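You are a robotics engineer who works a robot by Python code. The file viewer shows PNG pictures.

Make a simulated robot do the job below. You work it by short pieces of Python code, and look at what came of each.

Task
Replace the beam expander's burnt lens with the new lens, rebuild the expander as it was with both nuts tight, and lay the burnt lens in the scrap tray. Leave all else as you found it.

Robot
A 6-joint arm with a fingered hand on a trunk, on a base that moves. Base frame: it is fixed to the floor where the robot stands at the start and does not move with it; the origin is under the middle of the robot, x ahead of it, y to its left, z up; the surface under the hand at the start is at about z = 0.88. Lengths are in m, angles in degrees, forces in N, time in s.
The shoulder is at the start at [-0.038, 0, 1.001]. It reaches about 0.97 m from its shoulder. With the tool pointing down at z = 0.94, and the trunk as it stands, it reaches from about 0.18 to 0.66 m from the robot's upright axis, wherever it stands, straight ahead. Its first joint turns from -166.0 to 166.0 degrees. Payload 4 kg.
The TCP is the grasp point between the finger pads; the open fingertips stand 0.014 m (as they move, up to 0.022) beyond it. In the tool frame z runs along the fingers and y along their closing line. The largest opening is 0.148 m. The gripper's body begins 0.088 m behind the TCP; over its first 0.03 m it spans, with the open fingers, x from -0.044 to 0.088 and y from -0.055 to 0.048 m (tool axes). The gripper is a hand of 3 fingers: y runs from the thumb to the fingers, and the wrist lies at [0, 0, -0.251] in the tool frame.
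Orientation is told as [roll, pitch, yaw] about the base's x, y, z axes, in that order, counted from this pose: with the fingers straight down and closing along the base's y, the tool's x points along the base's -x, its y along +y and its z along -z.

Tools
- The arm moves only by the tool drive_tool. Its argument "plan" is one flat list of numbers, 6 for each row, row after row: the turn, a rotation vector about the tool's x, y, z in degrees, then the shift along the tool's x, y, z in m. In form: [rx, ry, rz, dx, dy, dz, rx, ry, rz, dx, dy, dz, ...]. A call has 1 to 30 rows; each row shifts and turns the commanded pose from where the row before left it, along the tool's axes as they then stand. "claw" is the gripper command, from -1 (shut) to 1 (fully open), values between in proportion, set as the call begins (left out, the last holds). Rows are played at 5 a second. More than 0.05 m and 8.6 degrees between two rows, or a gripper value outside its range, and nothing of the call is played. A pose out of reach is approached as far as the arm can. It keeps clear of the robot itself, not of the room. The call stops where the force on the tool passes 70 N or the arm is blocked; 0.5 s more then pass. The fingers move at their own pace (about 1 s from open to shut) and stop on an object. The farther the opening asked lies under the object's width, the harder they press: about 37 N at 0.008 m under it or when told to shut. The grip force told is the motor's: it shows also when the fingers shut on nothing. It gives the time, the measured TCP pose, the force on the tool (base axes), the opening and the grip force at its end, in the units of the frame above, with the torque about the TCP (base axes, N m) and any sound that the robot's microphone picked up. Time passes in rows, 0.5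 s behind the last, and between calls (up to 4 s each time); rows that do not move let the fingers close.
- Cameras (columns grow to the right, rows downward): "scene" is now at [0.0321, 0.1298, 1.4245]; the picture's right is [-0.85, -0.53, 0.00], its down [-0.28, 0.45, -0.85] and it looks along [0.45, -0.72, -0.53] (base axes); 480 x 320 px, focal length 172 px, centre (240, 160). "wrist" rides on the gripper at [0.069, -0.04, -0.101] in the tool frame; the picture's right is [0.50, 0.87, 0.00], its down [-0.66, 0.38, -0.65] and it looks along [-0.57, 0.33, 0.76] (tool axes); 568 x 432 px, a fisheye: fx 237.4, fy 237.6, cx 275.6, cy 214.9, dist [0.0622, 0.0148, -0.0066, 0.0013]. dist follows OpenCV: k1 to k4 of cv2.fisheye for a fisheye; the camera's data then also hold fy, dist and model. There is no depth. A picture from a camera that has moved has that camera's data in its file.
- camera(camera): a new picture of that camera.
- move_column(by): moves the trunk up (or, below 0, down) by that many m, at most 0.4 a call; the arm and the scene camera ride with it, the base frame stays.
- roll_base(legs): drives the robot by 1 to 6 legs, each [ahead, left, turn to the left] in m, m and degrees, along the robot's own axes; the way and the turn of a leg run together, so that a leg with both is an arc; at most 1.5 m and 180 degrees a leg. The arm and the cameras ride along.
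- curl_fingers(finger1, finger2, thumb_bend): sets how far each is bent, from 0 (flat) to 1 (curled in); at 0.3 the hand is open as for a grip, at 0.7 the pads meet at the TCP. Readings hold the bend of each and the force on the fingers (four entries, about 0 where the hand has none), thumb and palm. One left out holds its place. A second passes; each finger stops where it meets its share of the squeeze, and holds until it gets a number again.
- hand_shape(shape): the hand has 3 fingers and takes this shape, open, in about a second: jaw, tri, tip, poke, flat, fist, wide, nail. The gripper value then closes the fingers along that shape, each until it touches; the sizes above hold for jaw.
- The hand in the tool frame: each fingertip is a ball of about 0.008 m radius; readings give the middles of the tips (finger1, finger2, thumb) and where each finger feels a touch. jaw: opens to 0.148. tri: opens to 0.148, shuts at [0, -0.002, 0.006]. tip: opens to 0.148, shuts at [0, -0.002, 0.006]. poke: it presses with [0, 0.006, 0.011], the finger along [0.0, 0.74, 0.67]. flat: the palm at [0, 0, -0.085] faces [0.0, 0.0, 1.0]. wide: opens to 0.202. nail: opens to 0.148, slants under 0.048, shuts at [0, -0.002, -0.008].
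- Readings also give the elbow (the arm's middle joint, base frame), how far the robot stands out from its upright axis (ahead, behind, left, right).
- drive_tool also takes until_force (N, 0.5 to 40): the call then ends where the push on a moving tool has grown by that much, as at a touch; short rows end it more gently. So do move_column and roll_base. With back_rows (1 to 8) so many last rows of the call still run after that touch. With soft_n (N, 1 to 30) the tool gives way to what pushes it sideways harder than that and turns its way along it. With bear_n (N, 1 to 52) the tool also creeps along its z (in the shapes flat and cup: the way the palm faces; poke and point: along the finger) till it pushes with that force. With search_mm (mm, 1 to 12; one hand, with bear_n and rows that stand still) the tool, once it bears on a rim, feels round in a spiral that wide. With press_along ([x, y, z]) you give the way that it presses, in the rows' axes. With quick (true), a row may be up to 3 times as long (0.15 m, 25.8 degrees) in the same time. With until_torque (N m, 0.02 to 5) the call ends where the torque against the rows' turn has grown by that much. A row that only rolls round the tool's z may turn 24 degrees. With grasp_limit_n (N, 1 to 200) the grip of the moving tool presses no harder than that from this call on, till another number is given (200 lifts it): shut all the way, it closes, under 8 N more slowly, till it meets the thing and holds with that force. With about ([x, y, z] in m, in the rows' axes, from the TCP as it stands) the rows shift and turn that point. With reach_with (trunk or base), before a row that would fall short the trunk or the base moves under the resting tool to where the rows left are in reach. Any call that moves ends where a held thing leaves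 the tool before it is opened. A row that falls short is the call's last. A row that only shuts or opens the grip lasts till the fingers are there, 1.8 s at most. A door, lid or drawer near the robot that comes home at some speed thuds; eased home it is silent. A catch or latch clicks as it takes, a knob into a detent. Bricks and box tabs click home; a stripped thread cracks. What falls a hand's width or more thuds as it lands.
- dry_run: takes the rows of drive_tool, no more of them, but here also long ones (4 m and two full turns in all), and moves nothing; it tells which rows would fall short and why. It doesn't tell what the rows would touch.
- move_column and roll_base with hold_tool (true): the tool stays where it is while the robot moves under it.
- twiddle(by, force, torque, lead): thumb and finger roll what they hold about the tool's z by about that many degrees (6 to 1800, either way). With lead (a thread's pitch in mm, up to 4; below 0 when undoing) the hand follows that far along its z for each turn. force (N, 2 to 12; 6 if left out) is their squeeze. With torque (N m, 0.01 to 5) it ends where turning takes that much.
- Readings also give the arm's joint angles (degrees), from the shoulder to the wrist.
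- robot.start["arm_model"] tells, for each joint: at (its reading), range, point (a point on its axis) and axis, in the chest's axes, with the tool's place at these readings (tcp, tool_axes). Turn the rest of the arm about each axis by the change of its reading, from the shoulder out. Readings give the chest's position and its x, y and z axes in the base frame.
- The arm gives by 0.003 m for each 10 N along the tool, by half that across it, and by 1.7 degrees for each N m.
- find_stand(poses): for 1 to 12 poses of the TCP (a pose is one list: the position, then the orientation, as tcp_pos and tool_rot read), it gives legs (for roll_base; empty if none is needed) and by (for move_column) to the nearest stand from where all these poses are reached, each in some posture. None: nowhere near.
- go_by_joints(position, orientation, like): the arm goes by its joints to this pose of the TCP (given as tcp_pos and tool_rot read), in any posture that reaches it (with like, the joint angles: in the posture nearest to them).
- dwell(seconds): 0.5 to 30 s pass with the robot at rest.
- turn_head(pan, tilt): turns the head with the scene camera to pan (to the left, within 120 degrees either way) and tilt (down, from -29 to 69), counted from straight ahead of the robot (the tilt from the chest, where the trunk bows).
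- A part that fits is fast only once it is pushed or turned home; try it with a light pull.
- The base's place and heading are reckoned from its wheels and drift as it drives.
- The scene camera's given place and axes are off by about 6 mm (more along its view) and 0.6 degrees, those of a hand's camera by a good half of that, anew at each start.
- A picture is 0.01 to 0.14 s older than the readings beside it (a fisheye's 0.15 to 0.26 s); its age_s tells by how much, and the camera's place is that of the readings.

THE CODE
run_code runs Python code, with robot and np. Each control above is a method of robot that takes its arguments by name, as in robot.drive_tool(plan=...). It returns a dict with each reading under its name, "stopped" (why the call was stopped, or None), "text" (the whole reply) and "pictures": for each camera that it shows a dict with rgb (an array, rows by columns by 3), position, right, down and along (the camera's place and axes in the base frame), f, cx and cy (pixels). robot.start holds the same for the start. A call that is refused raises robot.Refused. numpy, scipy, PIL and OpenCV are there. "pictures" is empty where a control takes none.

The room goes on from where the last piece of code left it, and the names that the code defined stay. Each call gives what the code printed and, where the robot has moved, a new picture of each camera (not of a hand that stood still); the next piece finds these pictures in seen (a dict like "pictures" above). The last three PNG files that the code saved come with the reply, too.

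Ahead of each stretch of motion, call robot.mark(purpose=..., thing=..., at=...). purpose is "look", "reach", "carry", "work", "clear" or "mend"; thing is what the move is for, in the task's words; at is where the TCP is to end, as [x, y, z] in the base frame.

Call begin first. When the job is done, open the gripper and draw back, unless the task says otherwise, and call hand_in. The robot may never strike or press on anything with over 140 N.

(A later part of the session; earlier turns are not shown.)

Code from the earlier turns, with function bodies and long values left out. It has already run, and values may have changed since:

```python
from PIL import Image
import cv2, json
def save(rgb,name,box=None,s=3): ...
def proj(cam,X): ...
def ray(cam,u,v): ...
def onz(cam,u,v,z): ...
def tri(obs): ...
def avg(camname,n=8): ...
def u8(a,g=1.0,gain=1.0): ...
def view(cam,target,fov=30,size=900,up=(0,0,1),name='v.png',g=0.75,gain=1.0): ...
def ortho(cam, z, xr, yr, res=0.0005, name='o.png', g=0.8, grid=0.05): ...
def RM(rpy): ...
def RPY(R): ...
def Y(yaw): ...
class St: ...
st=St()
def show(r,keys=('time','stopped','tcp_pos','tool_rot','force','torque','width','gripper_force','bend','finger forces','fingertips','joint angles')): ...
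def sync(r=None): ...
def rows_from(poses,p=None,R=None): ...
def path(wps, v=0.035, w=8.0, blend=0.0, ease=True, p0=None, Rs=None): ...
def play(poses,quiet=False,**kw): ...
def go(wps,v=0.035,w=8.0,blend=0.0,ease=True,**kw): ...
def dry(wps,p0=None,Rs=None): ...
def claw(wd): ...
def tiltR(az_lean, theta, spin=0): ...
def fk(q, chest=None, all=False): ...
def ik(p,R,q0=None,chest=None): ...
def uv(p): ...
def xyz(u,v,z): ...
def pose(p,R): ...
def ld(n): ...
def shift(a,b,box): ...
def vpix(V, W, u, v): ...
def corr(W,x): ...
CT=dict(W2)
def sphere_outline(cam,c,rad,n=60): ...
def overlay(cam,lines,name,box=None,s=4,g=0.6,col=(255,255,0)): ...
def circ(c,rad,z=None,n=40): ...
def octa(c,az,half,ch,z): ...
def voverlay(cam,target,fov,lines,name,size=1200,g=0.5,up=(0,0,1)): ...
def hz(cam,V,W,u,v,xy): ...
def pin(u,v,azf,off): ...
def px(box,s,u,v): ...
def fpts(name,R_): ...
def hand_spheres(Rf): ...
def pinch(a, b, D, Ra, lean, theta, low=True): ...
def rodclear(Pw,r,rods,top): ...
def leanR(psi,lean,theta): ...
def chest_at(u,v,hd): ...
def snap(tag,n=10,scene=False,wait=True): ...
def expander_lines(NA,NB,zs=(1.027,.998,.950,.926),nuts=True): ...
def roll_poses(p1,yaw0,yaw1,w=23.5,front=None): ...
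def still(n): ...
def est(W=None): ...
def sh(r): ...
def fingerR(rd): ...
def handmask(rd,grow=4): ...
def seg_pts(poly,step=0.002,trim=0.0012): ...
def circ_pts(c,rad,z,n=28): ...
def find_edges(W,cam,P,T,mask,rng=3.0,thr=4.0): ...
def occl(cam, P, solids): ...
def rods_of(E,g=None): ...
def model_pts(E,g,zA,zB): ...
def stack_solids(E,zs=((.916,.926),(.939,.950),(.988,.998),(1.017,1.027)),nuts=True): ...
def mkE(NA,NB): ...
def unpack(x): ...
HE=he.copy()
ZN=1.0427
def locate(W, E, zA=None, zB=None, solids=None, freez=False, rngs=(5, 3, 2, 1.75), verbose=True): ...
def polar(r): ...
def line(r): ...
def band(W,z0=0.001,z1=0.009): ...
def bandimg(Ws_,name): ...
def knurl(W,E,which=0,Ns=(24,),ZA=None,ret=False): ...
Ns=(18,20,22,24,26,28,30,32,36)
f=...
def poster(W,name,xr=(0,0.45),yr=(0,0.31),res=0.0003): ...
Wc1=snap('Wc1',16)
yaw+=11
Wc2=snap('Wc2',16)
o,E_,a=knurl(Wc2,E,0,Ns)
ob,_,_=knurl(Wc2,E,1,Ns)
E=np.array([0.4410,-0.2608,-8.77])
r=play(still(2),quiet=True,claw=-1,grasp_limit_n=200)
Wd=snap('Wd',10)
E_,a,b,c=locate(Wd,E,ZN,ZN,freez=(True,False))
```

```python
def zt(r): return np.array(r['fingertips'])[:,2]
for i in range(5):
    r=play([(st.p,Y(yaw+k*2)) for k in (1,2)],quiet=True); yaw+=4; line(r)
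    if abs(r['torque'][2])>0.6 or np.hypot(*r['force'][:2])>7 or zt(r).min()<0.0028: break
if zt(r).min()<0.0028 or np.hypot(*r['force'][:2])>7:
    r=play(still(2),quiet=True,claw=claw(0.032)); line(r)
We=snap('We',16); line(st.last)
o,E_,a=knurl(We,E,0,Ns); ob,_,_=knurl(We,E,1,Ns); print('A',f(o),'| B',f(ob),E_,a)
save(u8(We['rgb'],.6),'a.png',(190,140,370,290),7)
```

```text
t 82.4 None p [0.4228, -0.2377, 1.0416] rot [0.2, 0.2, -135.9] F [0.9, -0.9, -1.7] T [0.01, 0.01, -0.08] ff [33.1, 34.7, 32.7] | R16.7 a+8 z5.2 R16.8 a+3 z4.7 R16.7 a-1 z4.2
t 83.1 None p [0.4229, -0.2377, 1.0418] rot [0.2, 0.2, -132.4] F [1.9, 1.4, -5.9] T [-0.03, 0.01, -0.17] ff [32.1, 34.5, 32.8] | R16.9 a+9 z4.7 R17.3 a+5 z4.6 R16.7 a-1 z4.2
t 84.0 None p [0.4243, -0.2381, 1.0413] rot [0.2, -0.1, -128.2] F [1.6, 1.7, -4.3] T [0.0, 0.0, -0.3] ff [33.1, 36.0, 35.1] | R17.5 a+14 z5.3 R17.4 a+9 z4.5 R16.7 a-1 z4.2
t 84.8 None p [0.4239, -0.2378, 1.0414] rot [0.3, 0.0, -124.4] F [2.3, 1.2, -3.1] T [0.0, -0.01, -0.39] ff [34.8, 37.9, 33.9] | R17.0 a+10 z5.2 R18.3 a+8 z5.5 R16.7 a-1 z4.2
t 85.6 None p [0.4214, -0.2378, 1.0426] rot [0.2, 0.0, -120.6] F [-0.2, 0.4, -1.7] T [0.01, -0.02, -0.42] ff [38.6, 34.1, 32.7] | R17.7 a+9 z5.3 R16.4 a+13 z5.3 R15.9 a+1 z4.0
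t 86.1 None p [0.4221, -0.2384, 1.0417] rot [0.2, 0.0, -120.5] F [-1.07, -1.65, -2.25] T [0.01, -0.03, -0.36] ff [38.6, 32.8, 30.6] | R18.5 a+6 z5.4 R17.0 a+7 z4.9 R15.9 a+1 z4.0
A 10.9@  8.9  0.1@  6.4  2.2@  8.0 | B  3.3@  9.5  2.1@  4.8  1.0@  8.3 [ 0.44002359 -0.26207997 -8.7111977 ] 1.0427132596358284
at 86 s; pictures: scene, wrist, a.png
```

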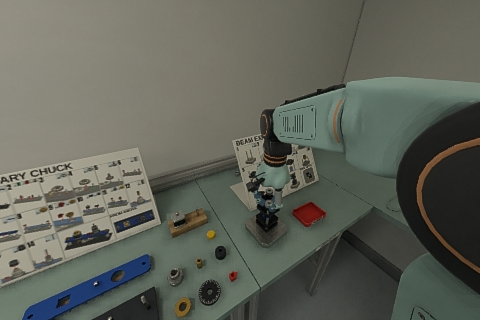

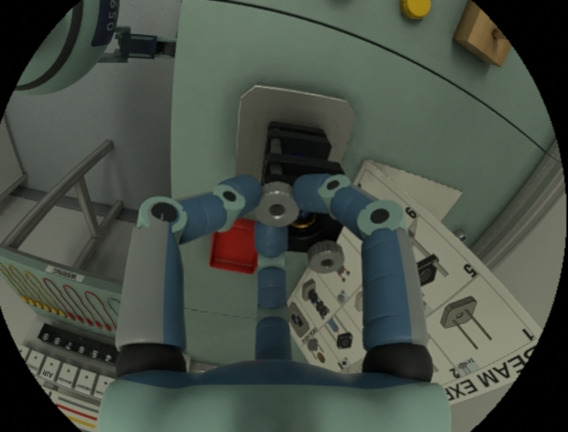

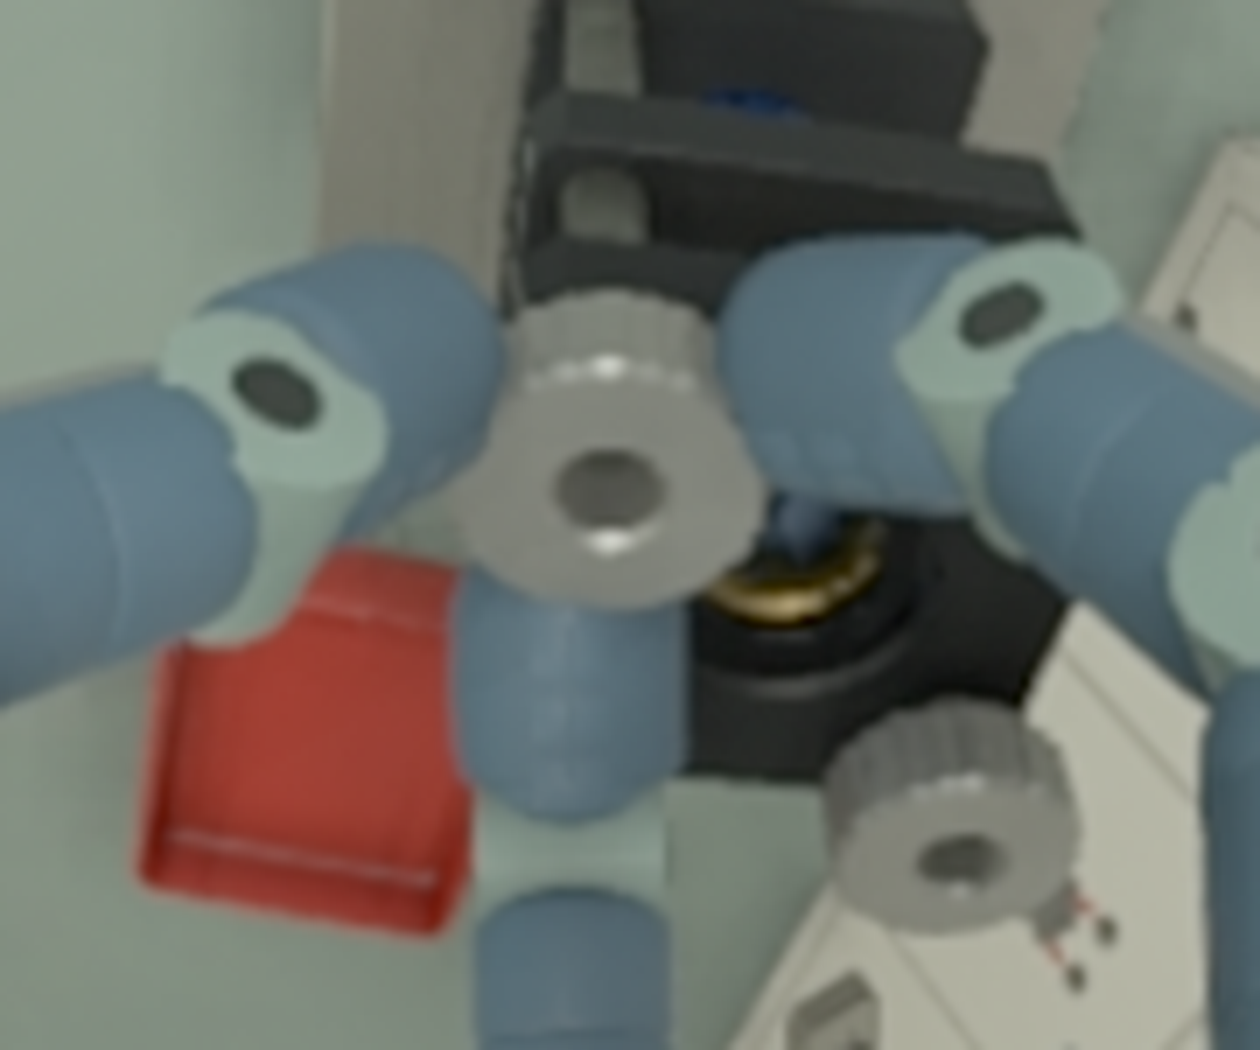

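```python
for i in range(4):
    r=play([(st.p,Y(yaw+k*3)) for k in (1,2)],quiet=True); yaw+=6; line(r)
    if abs(r['torque'][2])>0.7 or abs(r['torque'][2])<0.25 or np.hypot(*r['force'][:2])>7 or zt(r).min()<0.0026: break
if zt(r).min()<0.0026 or np.hypot(*r['force'][:2])>7 or abs(r['torque'][2])<0.25:
    r=play(still(2),quiet=True,claw=claw(0.032)); line(r)
Wf=snap('Wf',16); line(st.last)
o,E_,a=knurl(Wf,E,0,Ns); ob,_,_=knurl(Wf,E,1,Ns); print('A',f(o),'| B',f(ob),E_,a)
save(u8(Wf['rgb'],.6),'a.png',(190,140,370,290),7)
```

```text
t 87.2 stopped in row 2: the held thing left the tool; the commanded pose is now the measured one p [0.4238, -0.2366, 1.0486] rot [0.6, -0.1, -115.1] F [-0.2, -1.7, 10.7] T [-0.06, -0.09, 0.02] ff [10.4, 0.2, 0.1] | R18.4 a-98 z1.1 R18.7 a-131 z-4.8 R7.8 a-177 z-2.0
t 88.9 None p [0.4257, -0.2357, 1.052] rot [1.1, -0.2, -115.1] F [1.88, 0.25, 9.98] T [-0.06, -0.04, 0.01] ff [0.1, 9.0, 0.0] | R23.4 a-2 z6.6 R15.0 a-7 z1.0 R25.8 a-0 z5.9
t 89.4 None p [0.4244, -0.2388, 1.0479] rot [0.6, -0.1, -115.3] F [1.18, 2.01, 3.44] T [-0.01, 0.02, 0.0] ff [0.0, 0.0, 0.0] | R23.4 a-2 z6.6 R34.7 a+6 z9.0 R24.5 a+2 z5.9
A 10.7@  8.5  0.3@  6.5  2.9@  6.6 | B  5.0@  9.7  1.6@  5.2  0.3@ 10.0 [ 0.44101286 -0.26209131 -8.70506993] 1.0428830295405933
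at 89 s; pictures: scene, wrist, a.png
```

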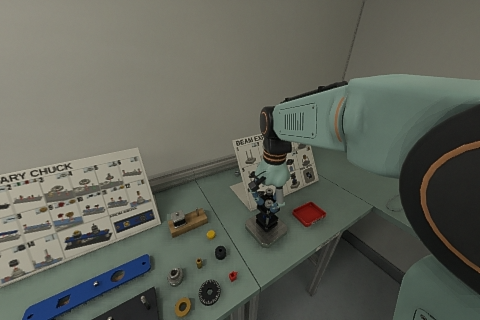

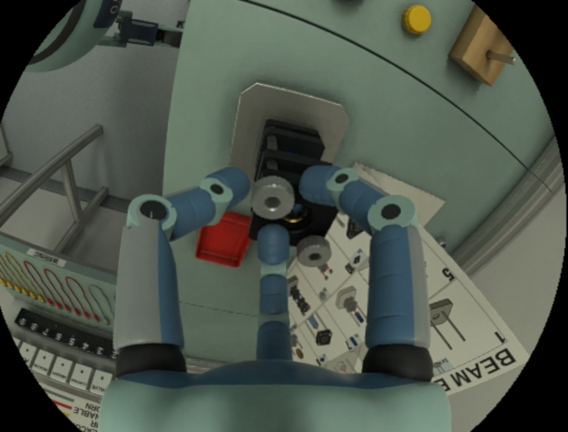

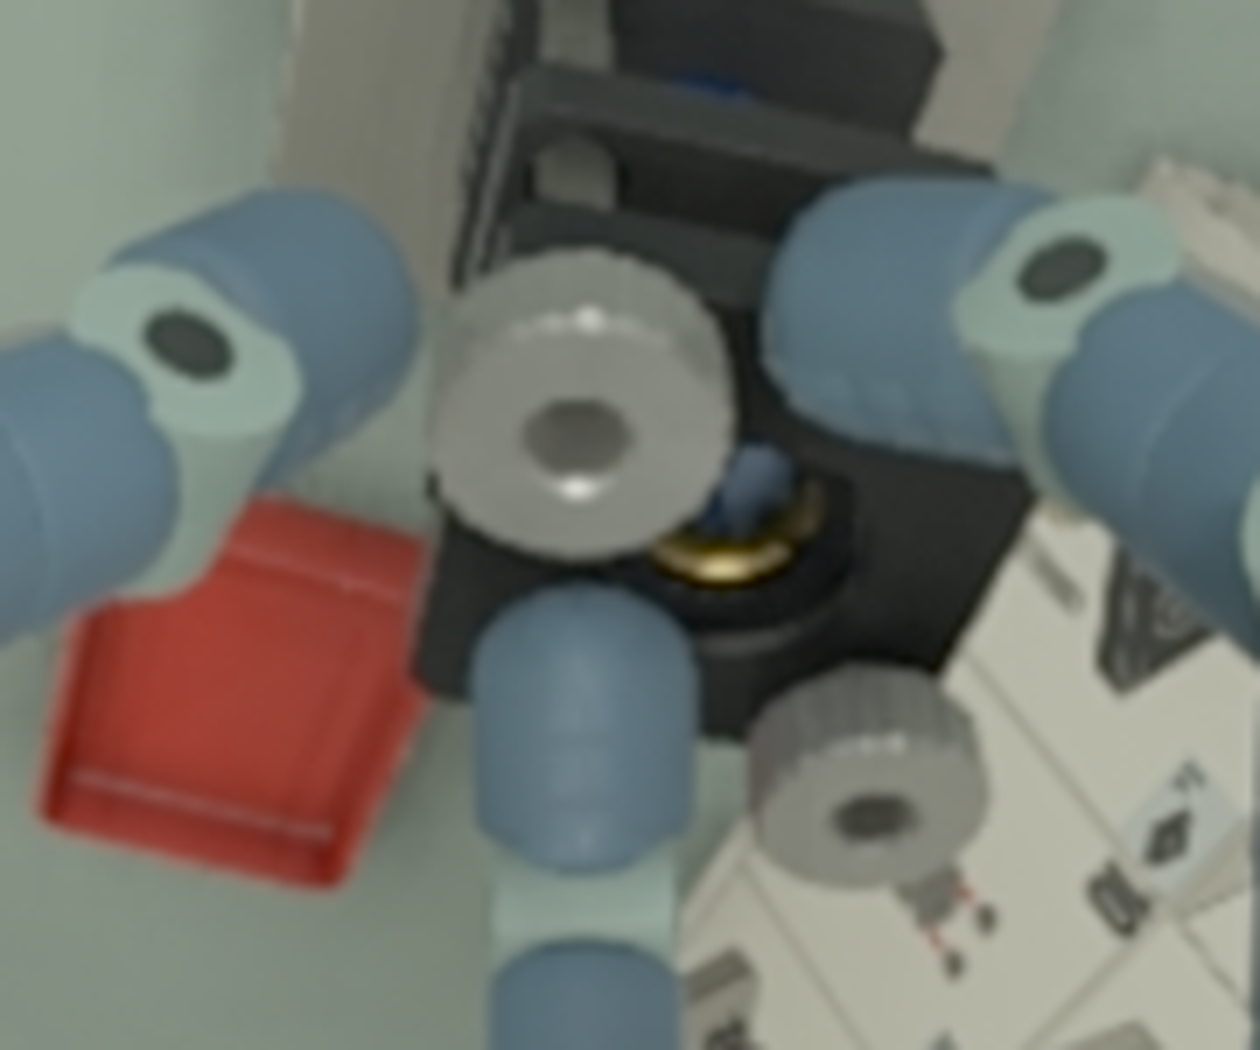

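```python
robot.mark(purpose='mend',thing='first nut of the beam expander',at=[0.4236,-0.2378,1.041])
E=np.array([0.4408,-0.2616,-8.72]); A,B=rods_of(E); print(A,B,st.p)
yaw=-115.
r=go([([A[0],A[1],1.0412],Y(yaw))],v=0.004,quiet=True,claw=claw(0.034)); line(r)
Wg=snap('Wg',10); line(st.last); print(est(Wg),st.p)
E_,a,b,c=locate(Wg,E,ZN,ZN,freez=(True,False))
def camtcp(W):
    Rc=np.array([W['right'],W['down'],W['along']]).T; Rct=np.array([CT['right'],CT['down'],CT['along']]).T
    return W['position']-Rc@Rct.T@CT['position']
print('nut minus tcp (by picture) mm',np.round((np.r_[rods_of(E_)[0],a]-camtcp(Wg)-(c['position']-corr(Wg,HE)['position']))*1e3,1))
```

```text
[ 0.42336343 -0.23784562] [ 0.45823657 -0.28535438] [ 0.4238 -0.2366  1.0486]
t 90.4 None p [0.423, -0.2386, 1.039] rot [0.2, -0.1, -115.2] F [0.5, -2.0, 10.5] T [-0.31, -0.01, 0.0] ff [0.1, 11.2, 0.1] | R25.2 a+2 z5.9 R23.2 a+0 z4.5 R25.0 a-1 z5.8
t 90.9 None p [0.4228, -0.2402, 1.041] rot [0.2, -0.2, -115.2] F [0.57, -2.42, 12.53] T [-0.31, -0.01, 0.01] ff [0.0, 12.6, 0.1] | R25.2 a+2 z5.9 R23.2 a-0 z4.5 R25.0 a-1 z5.8
[ 0.4226368  -0.23958808  1.04132004] [ 0.42336343 -0.23784562  1.0412    ]
E [ 0.4406 -0.2611 -8.6801] dz,tilt [-0.64  0.02  0.07] zA,zB 1.0427 1.0427 n 132
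nut minus tcp (by picture) mm [0.6 1.6 1.7]
at 91 s; pictures: scene, wrist
```

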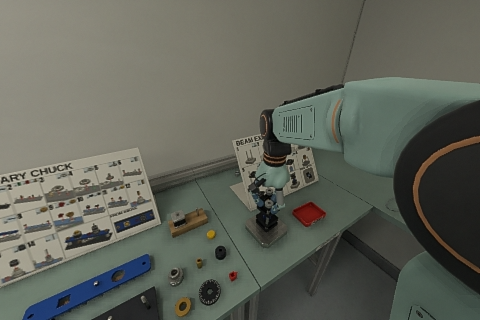

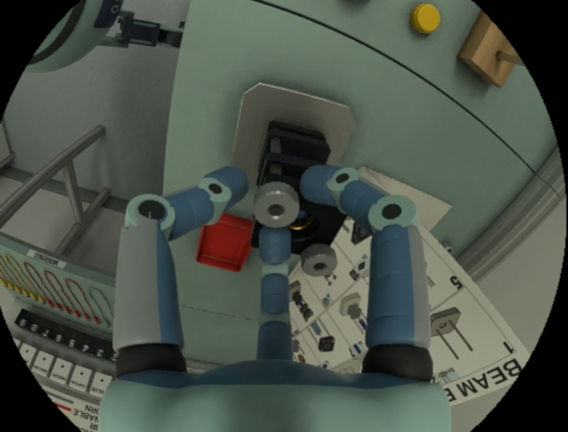

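```python
print(st.last['touch'],st.last['fingertips'])
r=go([(st.p+[0,0.0008,0.0025],Y(yaw))],v=0.002,quiet=True); r=robot.dwell(seconds=0.5); st.last=r; line(r); print(r.get('touch'),r['fingertips'])
r=go([(st.p+[0,0,0.0025],Y(yaw))],v=0.002,quiet=True)
Wh=snap('Wh',10); line(st.last); print(st.last.get('touch'),est(Wh),st.p)
E_,a,b,c=locate(Wh,E,ZN,ZN,freez=(True,False))
def rel(W,E_,c,z,which=0): return np.r_[rods_of(E_)[which],z]-camtcp(W)-(c['position']-corr(W,HE)['position'])
print('nut minus tcp (by picture) mm',np.round(rel(Wh,E_,c,a)*1e3,1))
```

```text
[None, [-0.0208, 0.0096, 0.0138], None] [[0.0214, 0.0133, 0.0059], [-0.02, 0.0117, 0.0045], [-0.0006, -0.025, 0.0058]]
t 92.2 None p [0.4219, -0.238, 1.0431] rot [0.1, -0.1, -115.2] F [1.14, -0.4, 9.67] T [-0.21, -0.02, 0.04] ff [0.0, 9.2, 0.0] | R25.2 a+2 z5.9 R24.2 a-0 z5.7 R25.0 a-1 z5.8
[None, [-0.0211, 0.0095, 0.0144], None] [[0.0214, 0.0133, 0.0059], [-0.0209, 0.0122, 0.0057], [-0.0006, -0.025, 0.0058]]
t 93.5 None p [0.4219, -0.2375, 1.0437] rot [-0.2, 0.1, -115.2] F [0.35, 1.18, 3.75] T [-0.07, -0.02, 0.0] ff [0.0, 4.3, 0.0] | R25.2 a+2 z5.9 R25.7 a+0 z6.7 R25.0 a-1 z5.8
[None, [-0.0229, 0.0123, 0.0152], None] [ 0.42210861 -0.23683748  1.04349548] [ 0.42336343 -0.23704562  1.0462    ]
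E [ 0.4403 -0.2602 -8.841 ] dz,tilt [-0.46  0.02  0.06] zA,zB 1.0427 1.0427 n 127
nut minus tcp (by picture) mm [ 0.6 -0.3 -0.1]
at 93 s; pictures: scene, wrist
```

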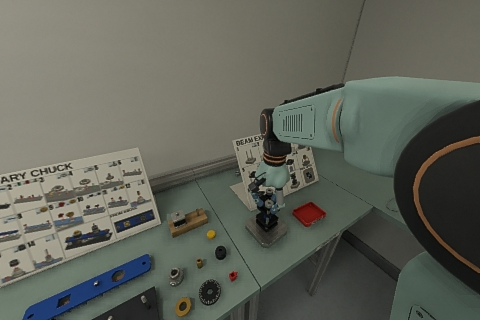

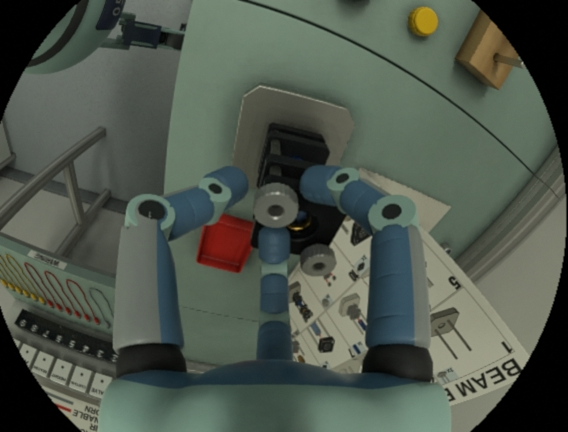

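```python
r=play([(st.p+[0.0003,0,0.001],st.R)]*2,quiet=True,claw=claw(0.014)); line(r)
r=play(still(2),quiet=True); line(r); print(r['gripper_force'],r['width'],r.get('touch'))
for i in range(3):
    r=play([(st.p,Y(yaw-k*2)) for k in (1,2)],quiet=True); yaw-=4; line(r)
    if abs(r['torque'][2])>0.28 or np.hypot(*r['force'][:2])>7 or zt(r).min()<0.0028: break
```

```text
t 95.1 None p [0.4223, -0.2369, 1.0412] rot [-0.4, 0.3, -115.1] F [-3.5, 0.0, -0.9] T [-0.03, 0.03, 0.04] ff [24.0, 24.7, 26.6] | R17.3 a-4 z5.0 R18.1 a-1 z4.7 R15.9 a-0 z4.2
t 95.7 None p [0.4223, -0.2368, 1.0411] rot [-0.4, 0.2, -115.1] F [-3.4, 0.38, 0.18] T [-0.02, 0.02, 0.06] ff [29.5, 30.0, 32.3] | R17.3 a-4 z5.0 R18.1 a-1 z4.7 R15.9 a-0 z4.2
33.8 0.0214 [[0.0121, 0.007, 0.0044], [-0.0109, 0.0071, 0.005], [-0.0004, -0.0121, 0.0049]]
t 96.4 None p [0.4221, -0.2371, 1.041] rot [-0.5, 0.2, -118.8] F [-4.4, -1.4, 0.2] T [-0.01, 0.01, 0.15] ff [31.0, 29.2, 33.6] | R18.5 a-7 z5.1 R18.1 a-1 z4.7 R15.9 a-0 z4.2
t 97.0 None p [0.422, -0.2371, 1.0411] rot [-0.6, 0.2, -122.7] F [-4.5, -0.3, -0.4] T [0.02, 0.03, 0.15] ff [31.1, 28.3, 33.2] | R17.7 a-10 z5.7 R17.2 a-7 z5.2 R15.9 a-0 z4.2
t 97.6 None p [0.422, -0.2365, 1.0409] rot [-0.1, 0.0, -126.9] F [-3.5, -0.9, -0.2] T [0.01, 0.0, 0.19] ff [31.0, 33.8, 31.2] | R17.7 a-10 z5.7 R17.8 a-7 z4.4 R15.9 a-0 z4.2
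at 98 s; pictures: scene, wrist
```

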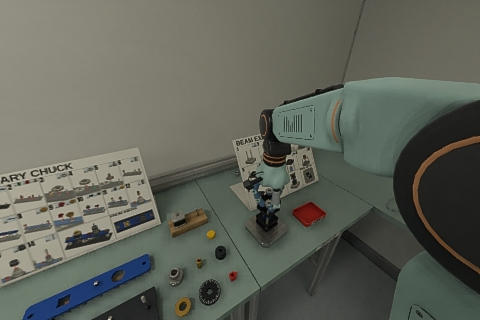

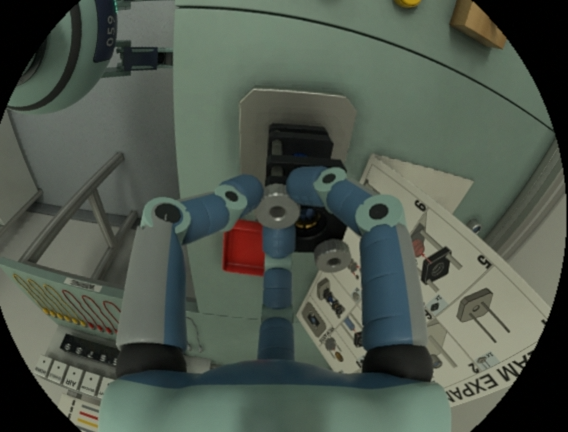

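```python
Wi=snap('Wi',16); line(st.last)
o,E_,a=knurl(Wi,E,0,Ns); ob,_,_=knurl(Wi,E,1,Ns); print('A',f(o),'| B',f(ob),E_,a)
for W in (Wh,Wg):
    o,E_,a=knurl(W,E,0,Ns); ob,_,_=knurl(W,E,1,Ns); print('A',f(o),'| B',f(ob),E_,a)
Image.fromarray(np.concatenate([cv2.resize(u8(W['rgb'],.6)[170:280,235:360],None,fx=6,fy=6,interpolation=cv2.INTER_CUBIC) for W in(Wh,Wi)],1)).save('b.png')
```

```text
t 98.1 None p [0.422, -0.2364, 1.0409] rot [-0.1, 0.0, -126.8] F [-3.32, -0.04, 0.02] T [-0.04, 0.0, 0.24] ff [32.4, 35.9, 33.2] | R17.7 a-10 z5.7 R17.8 a-7 z4.4 R15.9 a-0 z4.2
A 12.0@  8.5  0.8@ 14.6  4.1@  8.0 | B  5.0@ 10.6  1.5@  3.5  1.0@  7.8 [ 0.44032165 -0.26120937 -8.64958763] 1.0428947691339232
A 10.2@  8.7  0.3@  8.3  2.6@  7.3 | B  4.4@  9.4  1.7@  3.8  1.3@  7.1 [ 0.44029997 -0.26023476 -8.84127336] 1.0427261209823093
A 11.6@  9.1  0.4@  9.0  3.2@  7.4 | B  3.9@  9.8  1.7@  4.2  1.3@  7.4 [ 0.44055196 -0.26112332 -8.68012439] 1.04269691156168
at 98 s; pictures: scene, wrist, b.png
```

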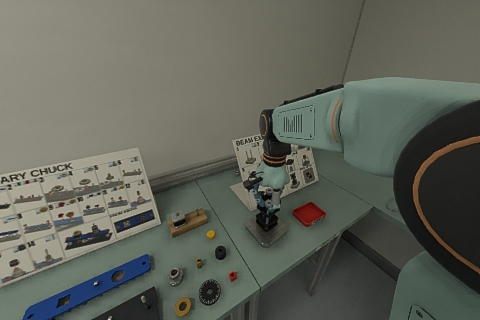

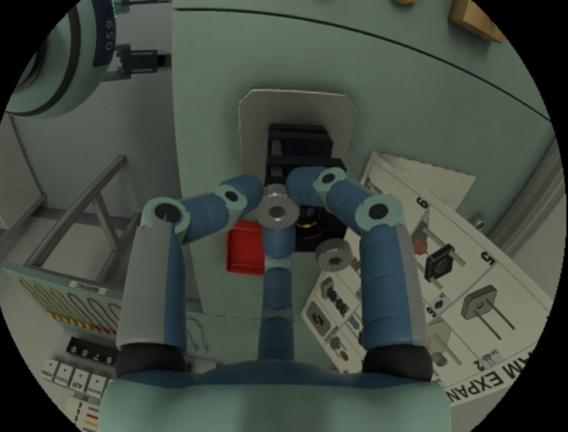

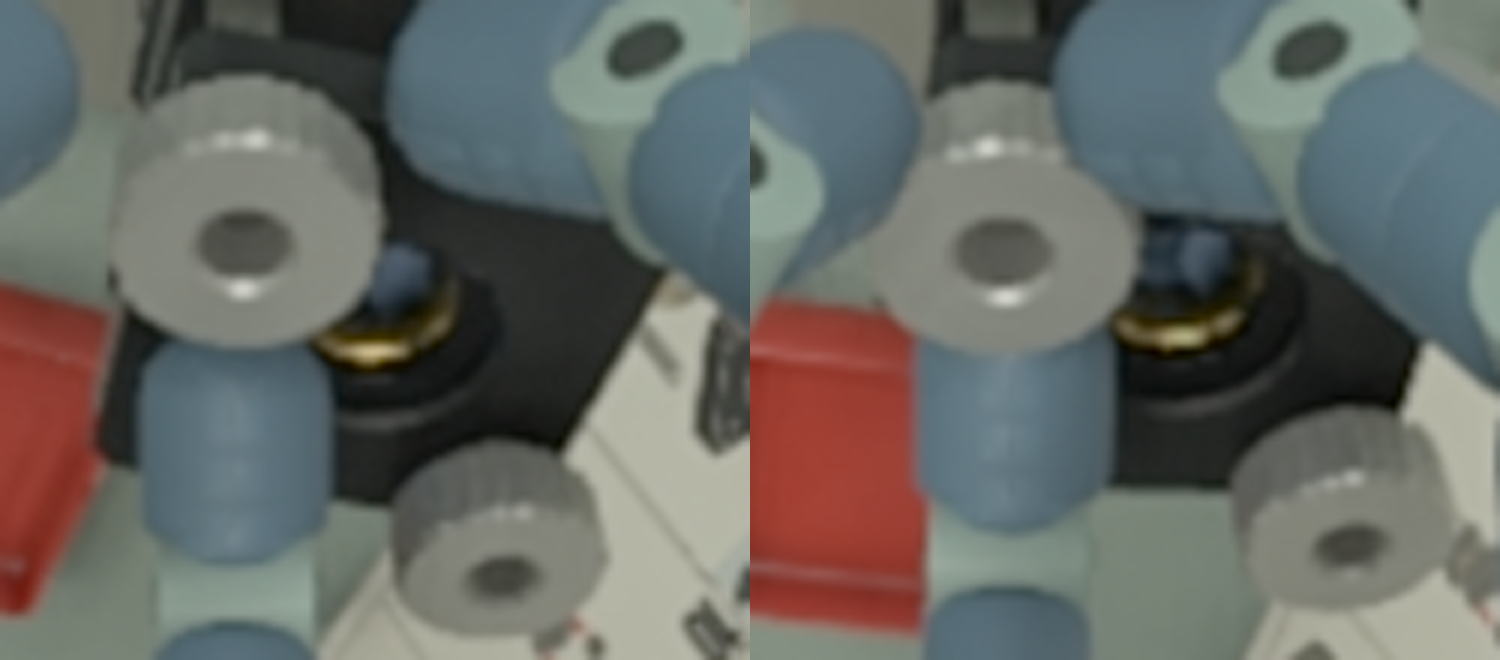

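```python
def step(d,tag,**kw):
    global yaw
    n=max(1,int(np.ceil(abs(d)/3))); r=play([(st.p,Y(yaw+d*k/n)) for k in range(1,n+1)]+[(st.p,Y(yaw+d))],quiet=True,**kw); yaw+=d; line(r)
    W=snap(tag,12,wait=False); o,E_,a=knurl(W,E,0,Ns); print('    yaw',yaw,'A',f(o),np.round(E_,4),round(a,4),r.get('touch')); return r,W
robot.mark(purpose='work',thing='first nut of the beam expander',at=[float(x) for x in st.p])
st_=[]
for d in (12,5,5,5):
    r,W=step(d,'s'); st_.append(W)
    if r['stopped'] or abs(r['torque'][2])>0.36 or np.hypot(*r['force'][:2])>7 or zt(r).min()<0.0028: break
Image.fromarray(np.concatenate([cv2.resize(u8(W['rgb'],.6)[160:270,205:345],None,fx=5.5,fy=5.5,interpolation=cv2.INTER_CUBIC) for W in(st_[0],st_[-1])],1)).save('b.png')
```

```text
t 99.4 None p [0.4228, -0.2373, 1.0413] rot [-0.2, -0.1, -114.7] F [-2.3, 0.9, 1.6] T [-0.06, 0.02, 0.26] ff [30.0, 37.3, 37.1] | R17.6 a+15 z5.4 R18.3 a+2 z4.3 R15.9 a-0 z4.2
    yaw -115.0 A 11.8@  8.9  0.2@  5.3  2.5@  7.9 [ 0.4412 -0.2602 -8.3172] 1.0423 [[0.0091, 0.0103, 0.0042], [-0.0125, 0.0059, 0.0063], [0.0003, -0.0125, 0.0051]]
t 100.5 None p [0.4228, -0.2366, 1.0405] rot [-0.4, 0.0, -109.9] F [-2.3, 2.7, -0.1] T [-0.04, 0.06, 0.1] ff [30.0, 36.6, 39.0] | R16.7 a+15 z4.1 R18.4 a+10 z4.9 R15.9 a-0 z4.2
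    yaw -110.0 A  9.9@  6.7  0.4@  1.5  3.9@  6.3 [ 0.4417 -0.2628 -8.2528] 1.0422 [[0.0082, 0.0092, 0.0047], [-0.0124, 0.0047, 0.0051], [0.0003, -0.0126, 0.0052]]
t 101.5 None p [0.4231, -0.2365, 1.0405] rot [-0.4, 0.2, -105.4] F [-2.3, 1.4, 1.0] T [-0.05, 0.05, -0.22] ff [31.2, 37.0, 40.7] | R16.3 a+17 z4.0 R18.7 a+15 z5.0 R17.2 a-1 z4.9
    yaw -105.0 A  7.0@  8.6  1.2@  4.1  3.0@  6.9 [ 0.4405 -0.2607 -8.8501] 1.0428 [[0.0088, 0.0092, 0.0035], [-0.014, 0.0038, 0.0062], [-0.0005, -0.0122, 0.0042]]
t 102.6 None p [0.4228, -0.2363, 1.0404] rot [-0.5, 0.1, -101.0] F [-1.8, 5.2, 0.0] T [-0.02, -0.01, -0.4] ff [32.3, 40.0, 39.6] | R16.6 a-2 z3.8 R18.7 a+15 z5.0 R15.9 a+1 z4.9
    yaw -100.0 A 10.6@  9.5  0.8@  3.6  3.7@  8.7 [ 0.441  -0.2622 -8.7754] 1.0429 [[0.01, 0.0054, 0.0037], [-0.0136, 0.0041, 0.0053], [-0.0016, -0.0115, 0.0048]]
at 103 s; pictures: scene, wrist, b.png
```

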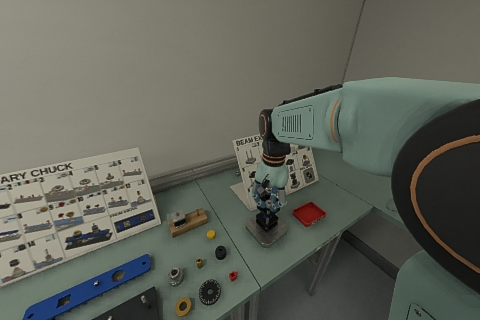

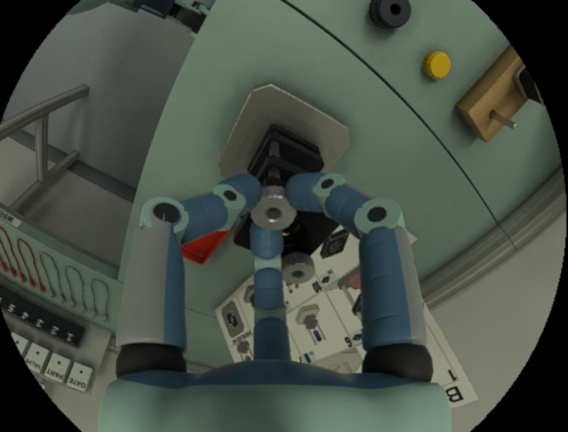

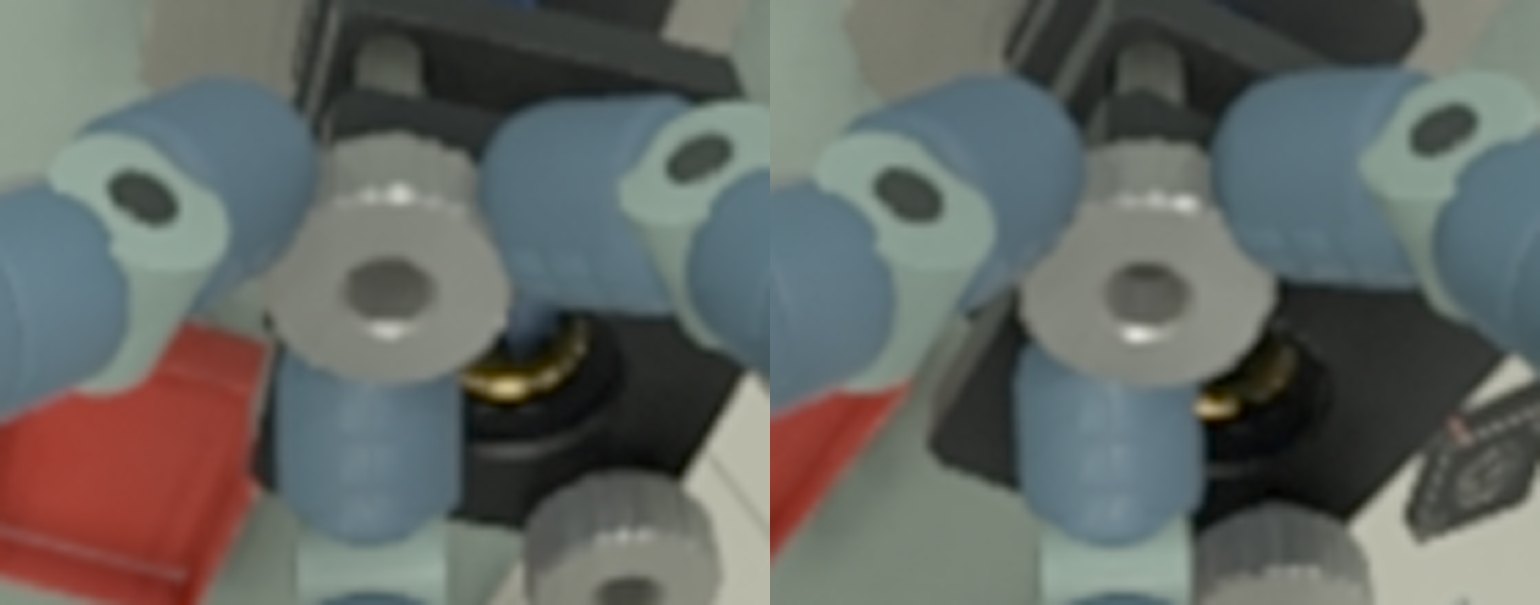

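```python
p=st.p+[-0.0003,0.0007,0]
r=play([(p,Y(yaw+k*8)) for k in range(1,5)],quiet=True,until_torque=0.45); line(r); print(r['text'].split('\n')[0],r.get('touch'))
yaw=r['tool_rot'][2] if r['stopped'] else yaw+32
if zt(r).min()<0.0026 or np.hypot(*r['force'][:2])>7 or abs(r['torque'][2])<0.1:
    r=play(still(2),quiet=True,claw=claw(0.032)); line(r)
Wj=snap('Wj',16); line(st.last)
o,E_,a=knurl(Wj,E,0,Ns); ob,_,_=knurl(Wj,E,1,Ns); print('A',f(o),'| B',f(ob),E_,a)
save(u8(Wj['rgb'],.6),'a.png',(190,140,370,290),7)
```

```text
t 104.1 stopped in row 4: the held thing left the tool; the commanded pose is now the measured one p [0.4239, -0.2342, 1.0496] rot [0.1, 0.2, -68.9] F [1.6, 4.1, 17.7] T [0.11, 0.04, -0.03] ff [0.0, 9.0, 14.3] | R17.8 a-17 z6.7 R9.6 a-81 z-2.1 R2.6 a+0 z-1.7
time: 104.1 [None, [0.0044, 0.0031, 0.0051], [0.0047, -0.0003, 0.0053]]
t 105.9 None p [0.4236, -0.2366, 1.0492] rot [0.1, 0.2, -68.9] F [1.05, 1.5, 4.42] T [-0.01, 0.04, -0.02] ff [0.0, 0.0, 0.1] | R24.4 a-0 z5.8 R24.1 a-0 z5.5 R24.9 a-1 z6.5
t 106.4 None p [0.4237, -0.2365, 1.0492] rot [0.1, 0.2, -68.9] F [-0.27, -0.06, 0.06] T [0.01, -0.02, 0.02] ff [0.1, 0.1, 0.0] | R24.4 a-0 z5.8 R24.1 a-0 z5.5 R24.0 a-1 z6.4
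A  7.0@  5.4  2.5@  4.6  4.8@  7.3 | B  4.7@  8.1  0.3@  4.0  1.1@  2.5 [ 0.43991594 -0.2602505  -9.31456852] 1.0433706238447313
at 106 s; pictures: scene, wrist, a.png
```

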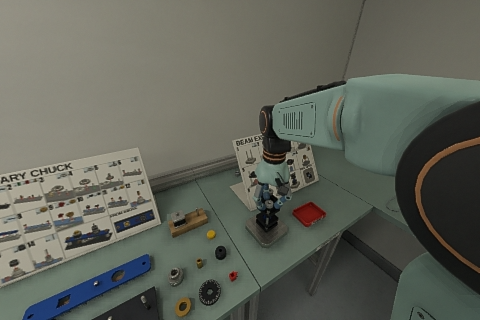

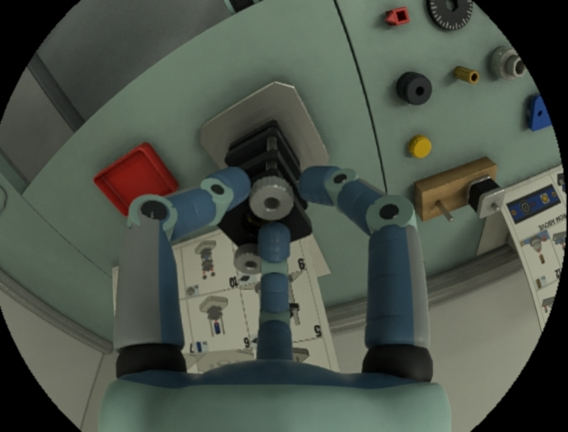

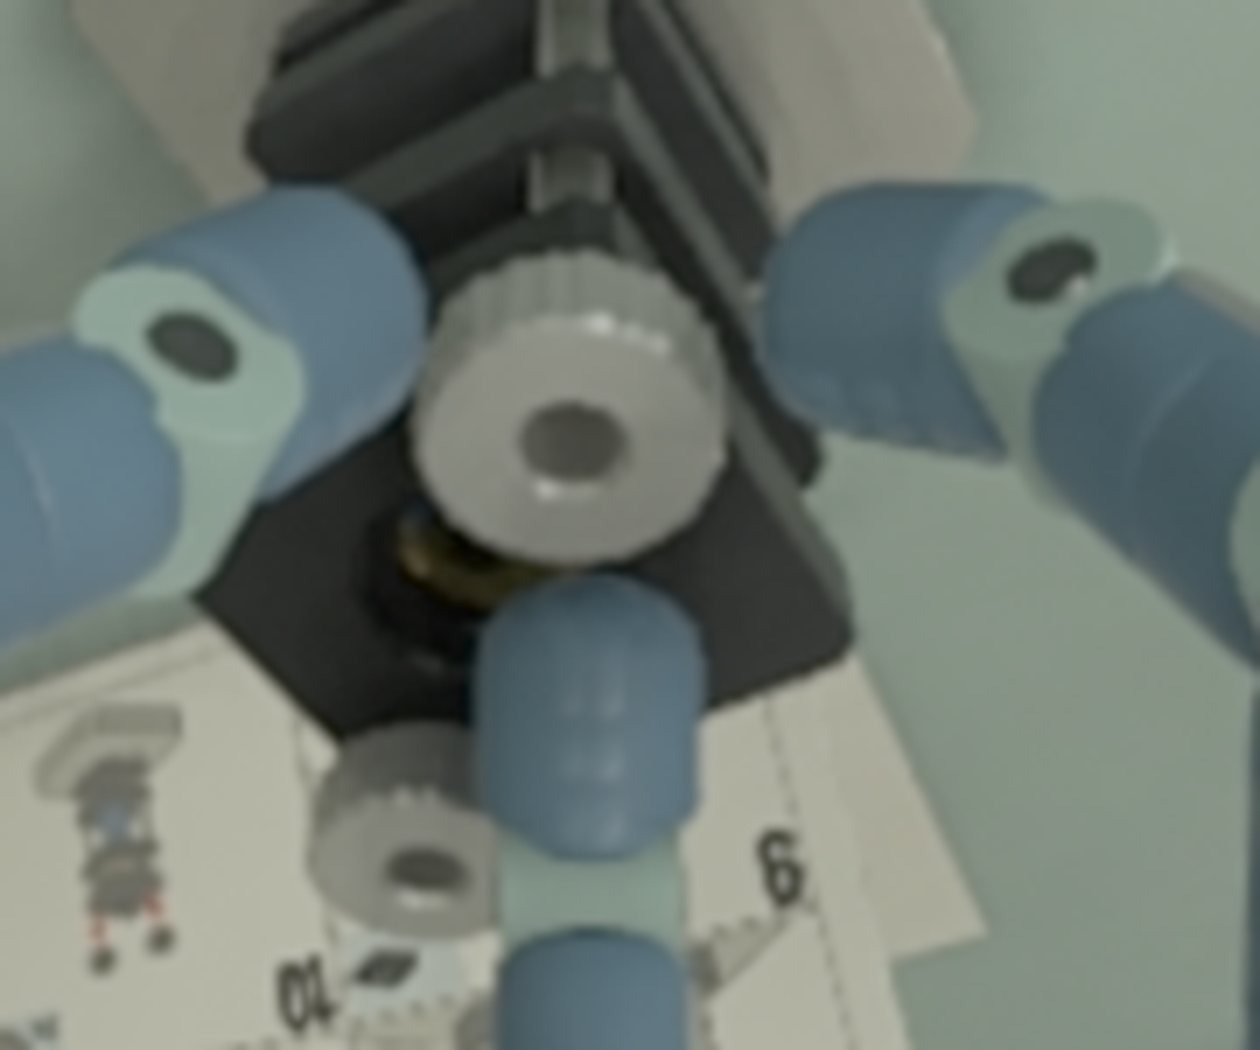

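```python
robot.mark(purpose='mend',thing='first nut of the beam expander',at=[0.4236,-0.2378,1.042])
sync(); yaw=-68.9
E_,a,b,c=locate(Wj,E,ZN,ZN); d=rel(Wj,E_,c,ZN); print(np.round(d*1e3,1))
r=go([(st.p+d+[0,0,0.0018],Y(yaw))],v=0.003,quiet=True); line(r)
r=play(still(3),quiet=True,claw=claw(0.014)); line(r)
r=play(still(5),quiet=True,bear_n=10); line(r); print(r['text'])
```

```text
E [ 0.4402 -0.2604 -9.3943] dz,tilt [-0.29 -0.03 -0.04] zA,zB 1.0427 1.0427 n 122
[-1.2 -1.3 -6.3]
t 107.5 None p [0.4226, -0.2372, 1.0413] rot [0.2, -0.4, -69.2] F [3.6, -0.4, 9.8] T [-0.09, -0.25, 0.04] ff [0.0, 9.9, 0.0] | R24.4 a-0 z5.8 R22.9 a-5 z4.8 R24.0 a-1 z6.4
t 108.8 None p [0.4234, -0.2388, 1.0382] rot [-0.2, -0.3, -69.4] F [2.65, -1.2, 9.5] T [-0.03, -0.08, 0.01] ff [33.5, 39.8, 34.9] | R18.8 a+6 z4.8 R16.3 a-3 z4.9 R16.6 a+1 z4.4
t 110.1 None p [0.4235, -0.2389, 1.038] rot [-0.2, -0.4, -69.4] F [2.34, -2.15, 9.37] T [-0.04, -0.09, -0.07] ff [34.9, 40.7, 35.4] | R18.2 a+3 z4.4 R16.0 a-4 z2.6 R16.6 a+1 z4.4
time: 110.1
tcp_pos: [0.4235, -0.2389, 1.038]
tool_rot: [-0.2, -0.4, -69.4]
force: [2.1, -2.4, 10.4]
mean force: [2.34, -2.15, 9.37]
torque: [-0.04, -0.09, -0.07]
width: 0.0236
gripper_force: 37.3
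shape: tip
bend: [0.65, 0.67, 0.64]
finger forces: [34.9, 40.7, 0.1, 0.0, 35.4, 0.0]
fingertips: [[0.0153, 0.0099, 0.0044], [-0.0132, 0.009, 0.0026], [0.0004, -0.0166, 0.0044]]
touch: [[0.0122, 0.0073, 0.0048], [-0.0103, 0.007, 0.0064], [0.0, -0.0119, 0.0057]]
joint angles: [17.8, -5.1, 0.0, 103.7, 3.4, 70.5, -54.0]
elbow: [0.1374, -0.0491, 1.368]
joints allow a turn about the tool's z of: [220.0, -110.0]
trunk travel left (down, up): [-0.15, 0.167]
robot x, y, heading: [0.0995, -0.0429, -14.7]
stands out: [0.421, 0.316, 0.366, 0.26]
chest position: [0.0365, -0.0239, 1.0061]
chest axes: [[0.9477, -0.2521, -0.1959], [0.2571, 0.9664, 0.0], [0.1893, -0.0504, 0.9806]]
head pan, tilt: [-30.0, 30.1]
at 110 s; pictures: scene, wrist
```

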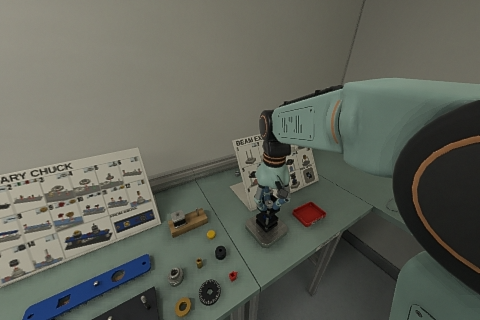

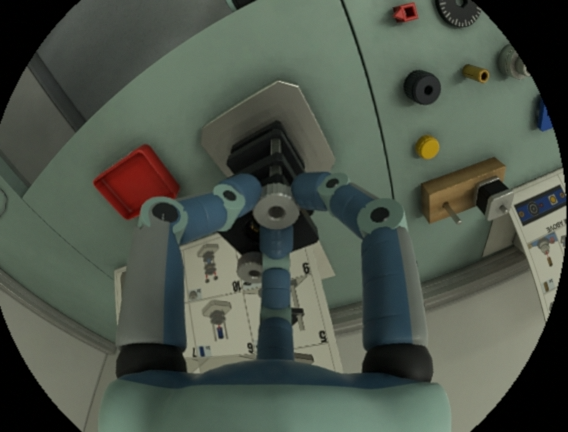

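```python
robot.mark(purpose='work',thing='first nut of the beam expander',at=[float(x) for x in st.p])
def rolls(d,n,dz=0): return [0,0,-d/n,0,0,-dz/n]*n
r=robot.drive_tool(plan=rolls(28,7),bear_n=10,until_torque=0.5); st.last=r; sync(r); line(r); print(r['text'])
if zt(r).min()<0.0 or np.hypot(*r['force'][:2])>8:
    r=play(still(2),quiet=True,claw=claw(0.032)); line(r)
Wk=snap('Wk',16); line(st.last)
o,E_,a=knurl(Wk,E,0,Ns); ob,_,_=knurl(Wk,E,1,Ns); print('A',f(o),'| B',f(ob),E_,a)
save(u8(Wk['rgb'],.6),'a.png',(190,140,370,290),7)
```

```text
t 112.0 stopped in row 7: the held thing left the tool; the commanded pose is now the measured one p [0.421, -0.2425, 1.0408] rot [-0.4, -0.4, -46.9] F [-4.2, -6.7, 13.4] T [-0.17, 0.03, 0.14] ff [4.9, 4.6, 12.1] | R16.6 a-40 z4.1 R16.9 a-6 z5.8 R12.7 a+1 z5.4
time: 112.0
tcp_pos: [0.421, -0.2425, 1.0408]
tool_rot: [-0.4, -0.4, -46.9]
force: [-4.2, -6.7, 13.4]
torque: [-0.17, 0.03, 0.14]
width: 0.0111
gripper_force: 0.1
shape: tip
bend: [0.68, 0.66, 0.67]
finger forces: [4.9, 4.6, 0.1, 0.0, 12.1, 0.1]
fingertips: [[0.0163, -0.003, 0.0041], [-0.0137, 0.0099, 0.0058], [0.0002, -0.0127, 0.0054]]
touch: [[0.014, -0.0012, 0.0042], [-0.0098, 0.0103, 0.0115], [-0.0016, -0.0111, 0.0122]]
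joint angles: [18.2, -5.0, 0.0, 103.4, 3.1, 70.6, -77.0]
elbow: [0.1374, -0.0491, 1.368]
joints allow a turn about the tool's z of: [250.0, -90.0]
trunk travel left (down, up): [-0.15, 0.167]
robot x, y, heading: [0.0994, -0.0428, -14.7]
stands out: [0.42, 0.316, 0.366, 0.26]
chest position: [0.0351, -0.0231, 1.0068]
chest axes: [[0.9478, -0.252, -0.1953], [0.257, 0.9664, 0.0004], [0.1886, -0.0506, 0.9807]]
head pan, tilt: [-30.0, 30.0]
stopped in row 7: the held thing left the tool; the commanded pose is now the measured one
t 112.5 None p [0.4215, -0.241, 1.0416] rot [-0.3, -0.4, -46.9] F [-2.29, -3.51, 14.41] T [-0.07, -0.06, 0.08] ff [4.7, 7.8, 8.6] | R21.3 a-12 z6.5 R14.8 a-2 z5.8 R13.9 a+0 z4.7
A  1.6@  7.5  1.4@  8.8  2.8@  8.5 | B  8.0@  8.4  0.7@  3.3  1.1@  9.8 [  0.44019297  -0.26034276 -10.045615  ] 1.044663848699877
at 113 s; pictures: scene, wrist, a.png
```

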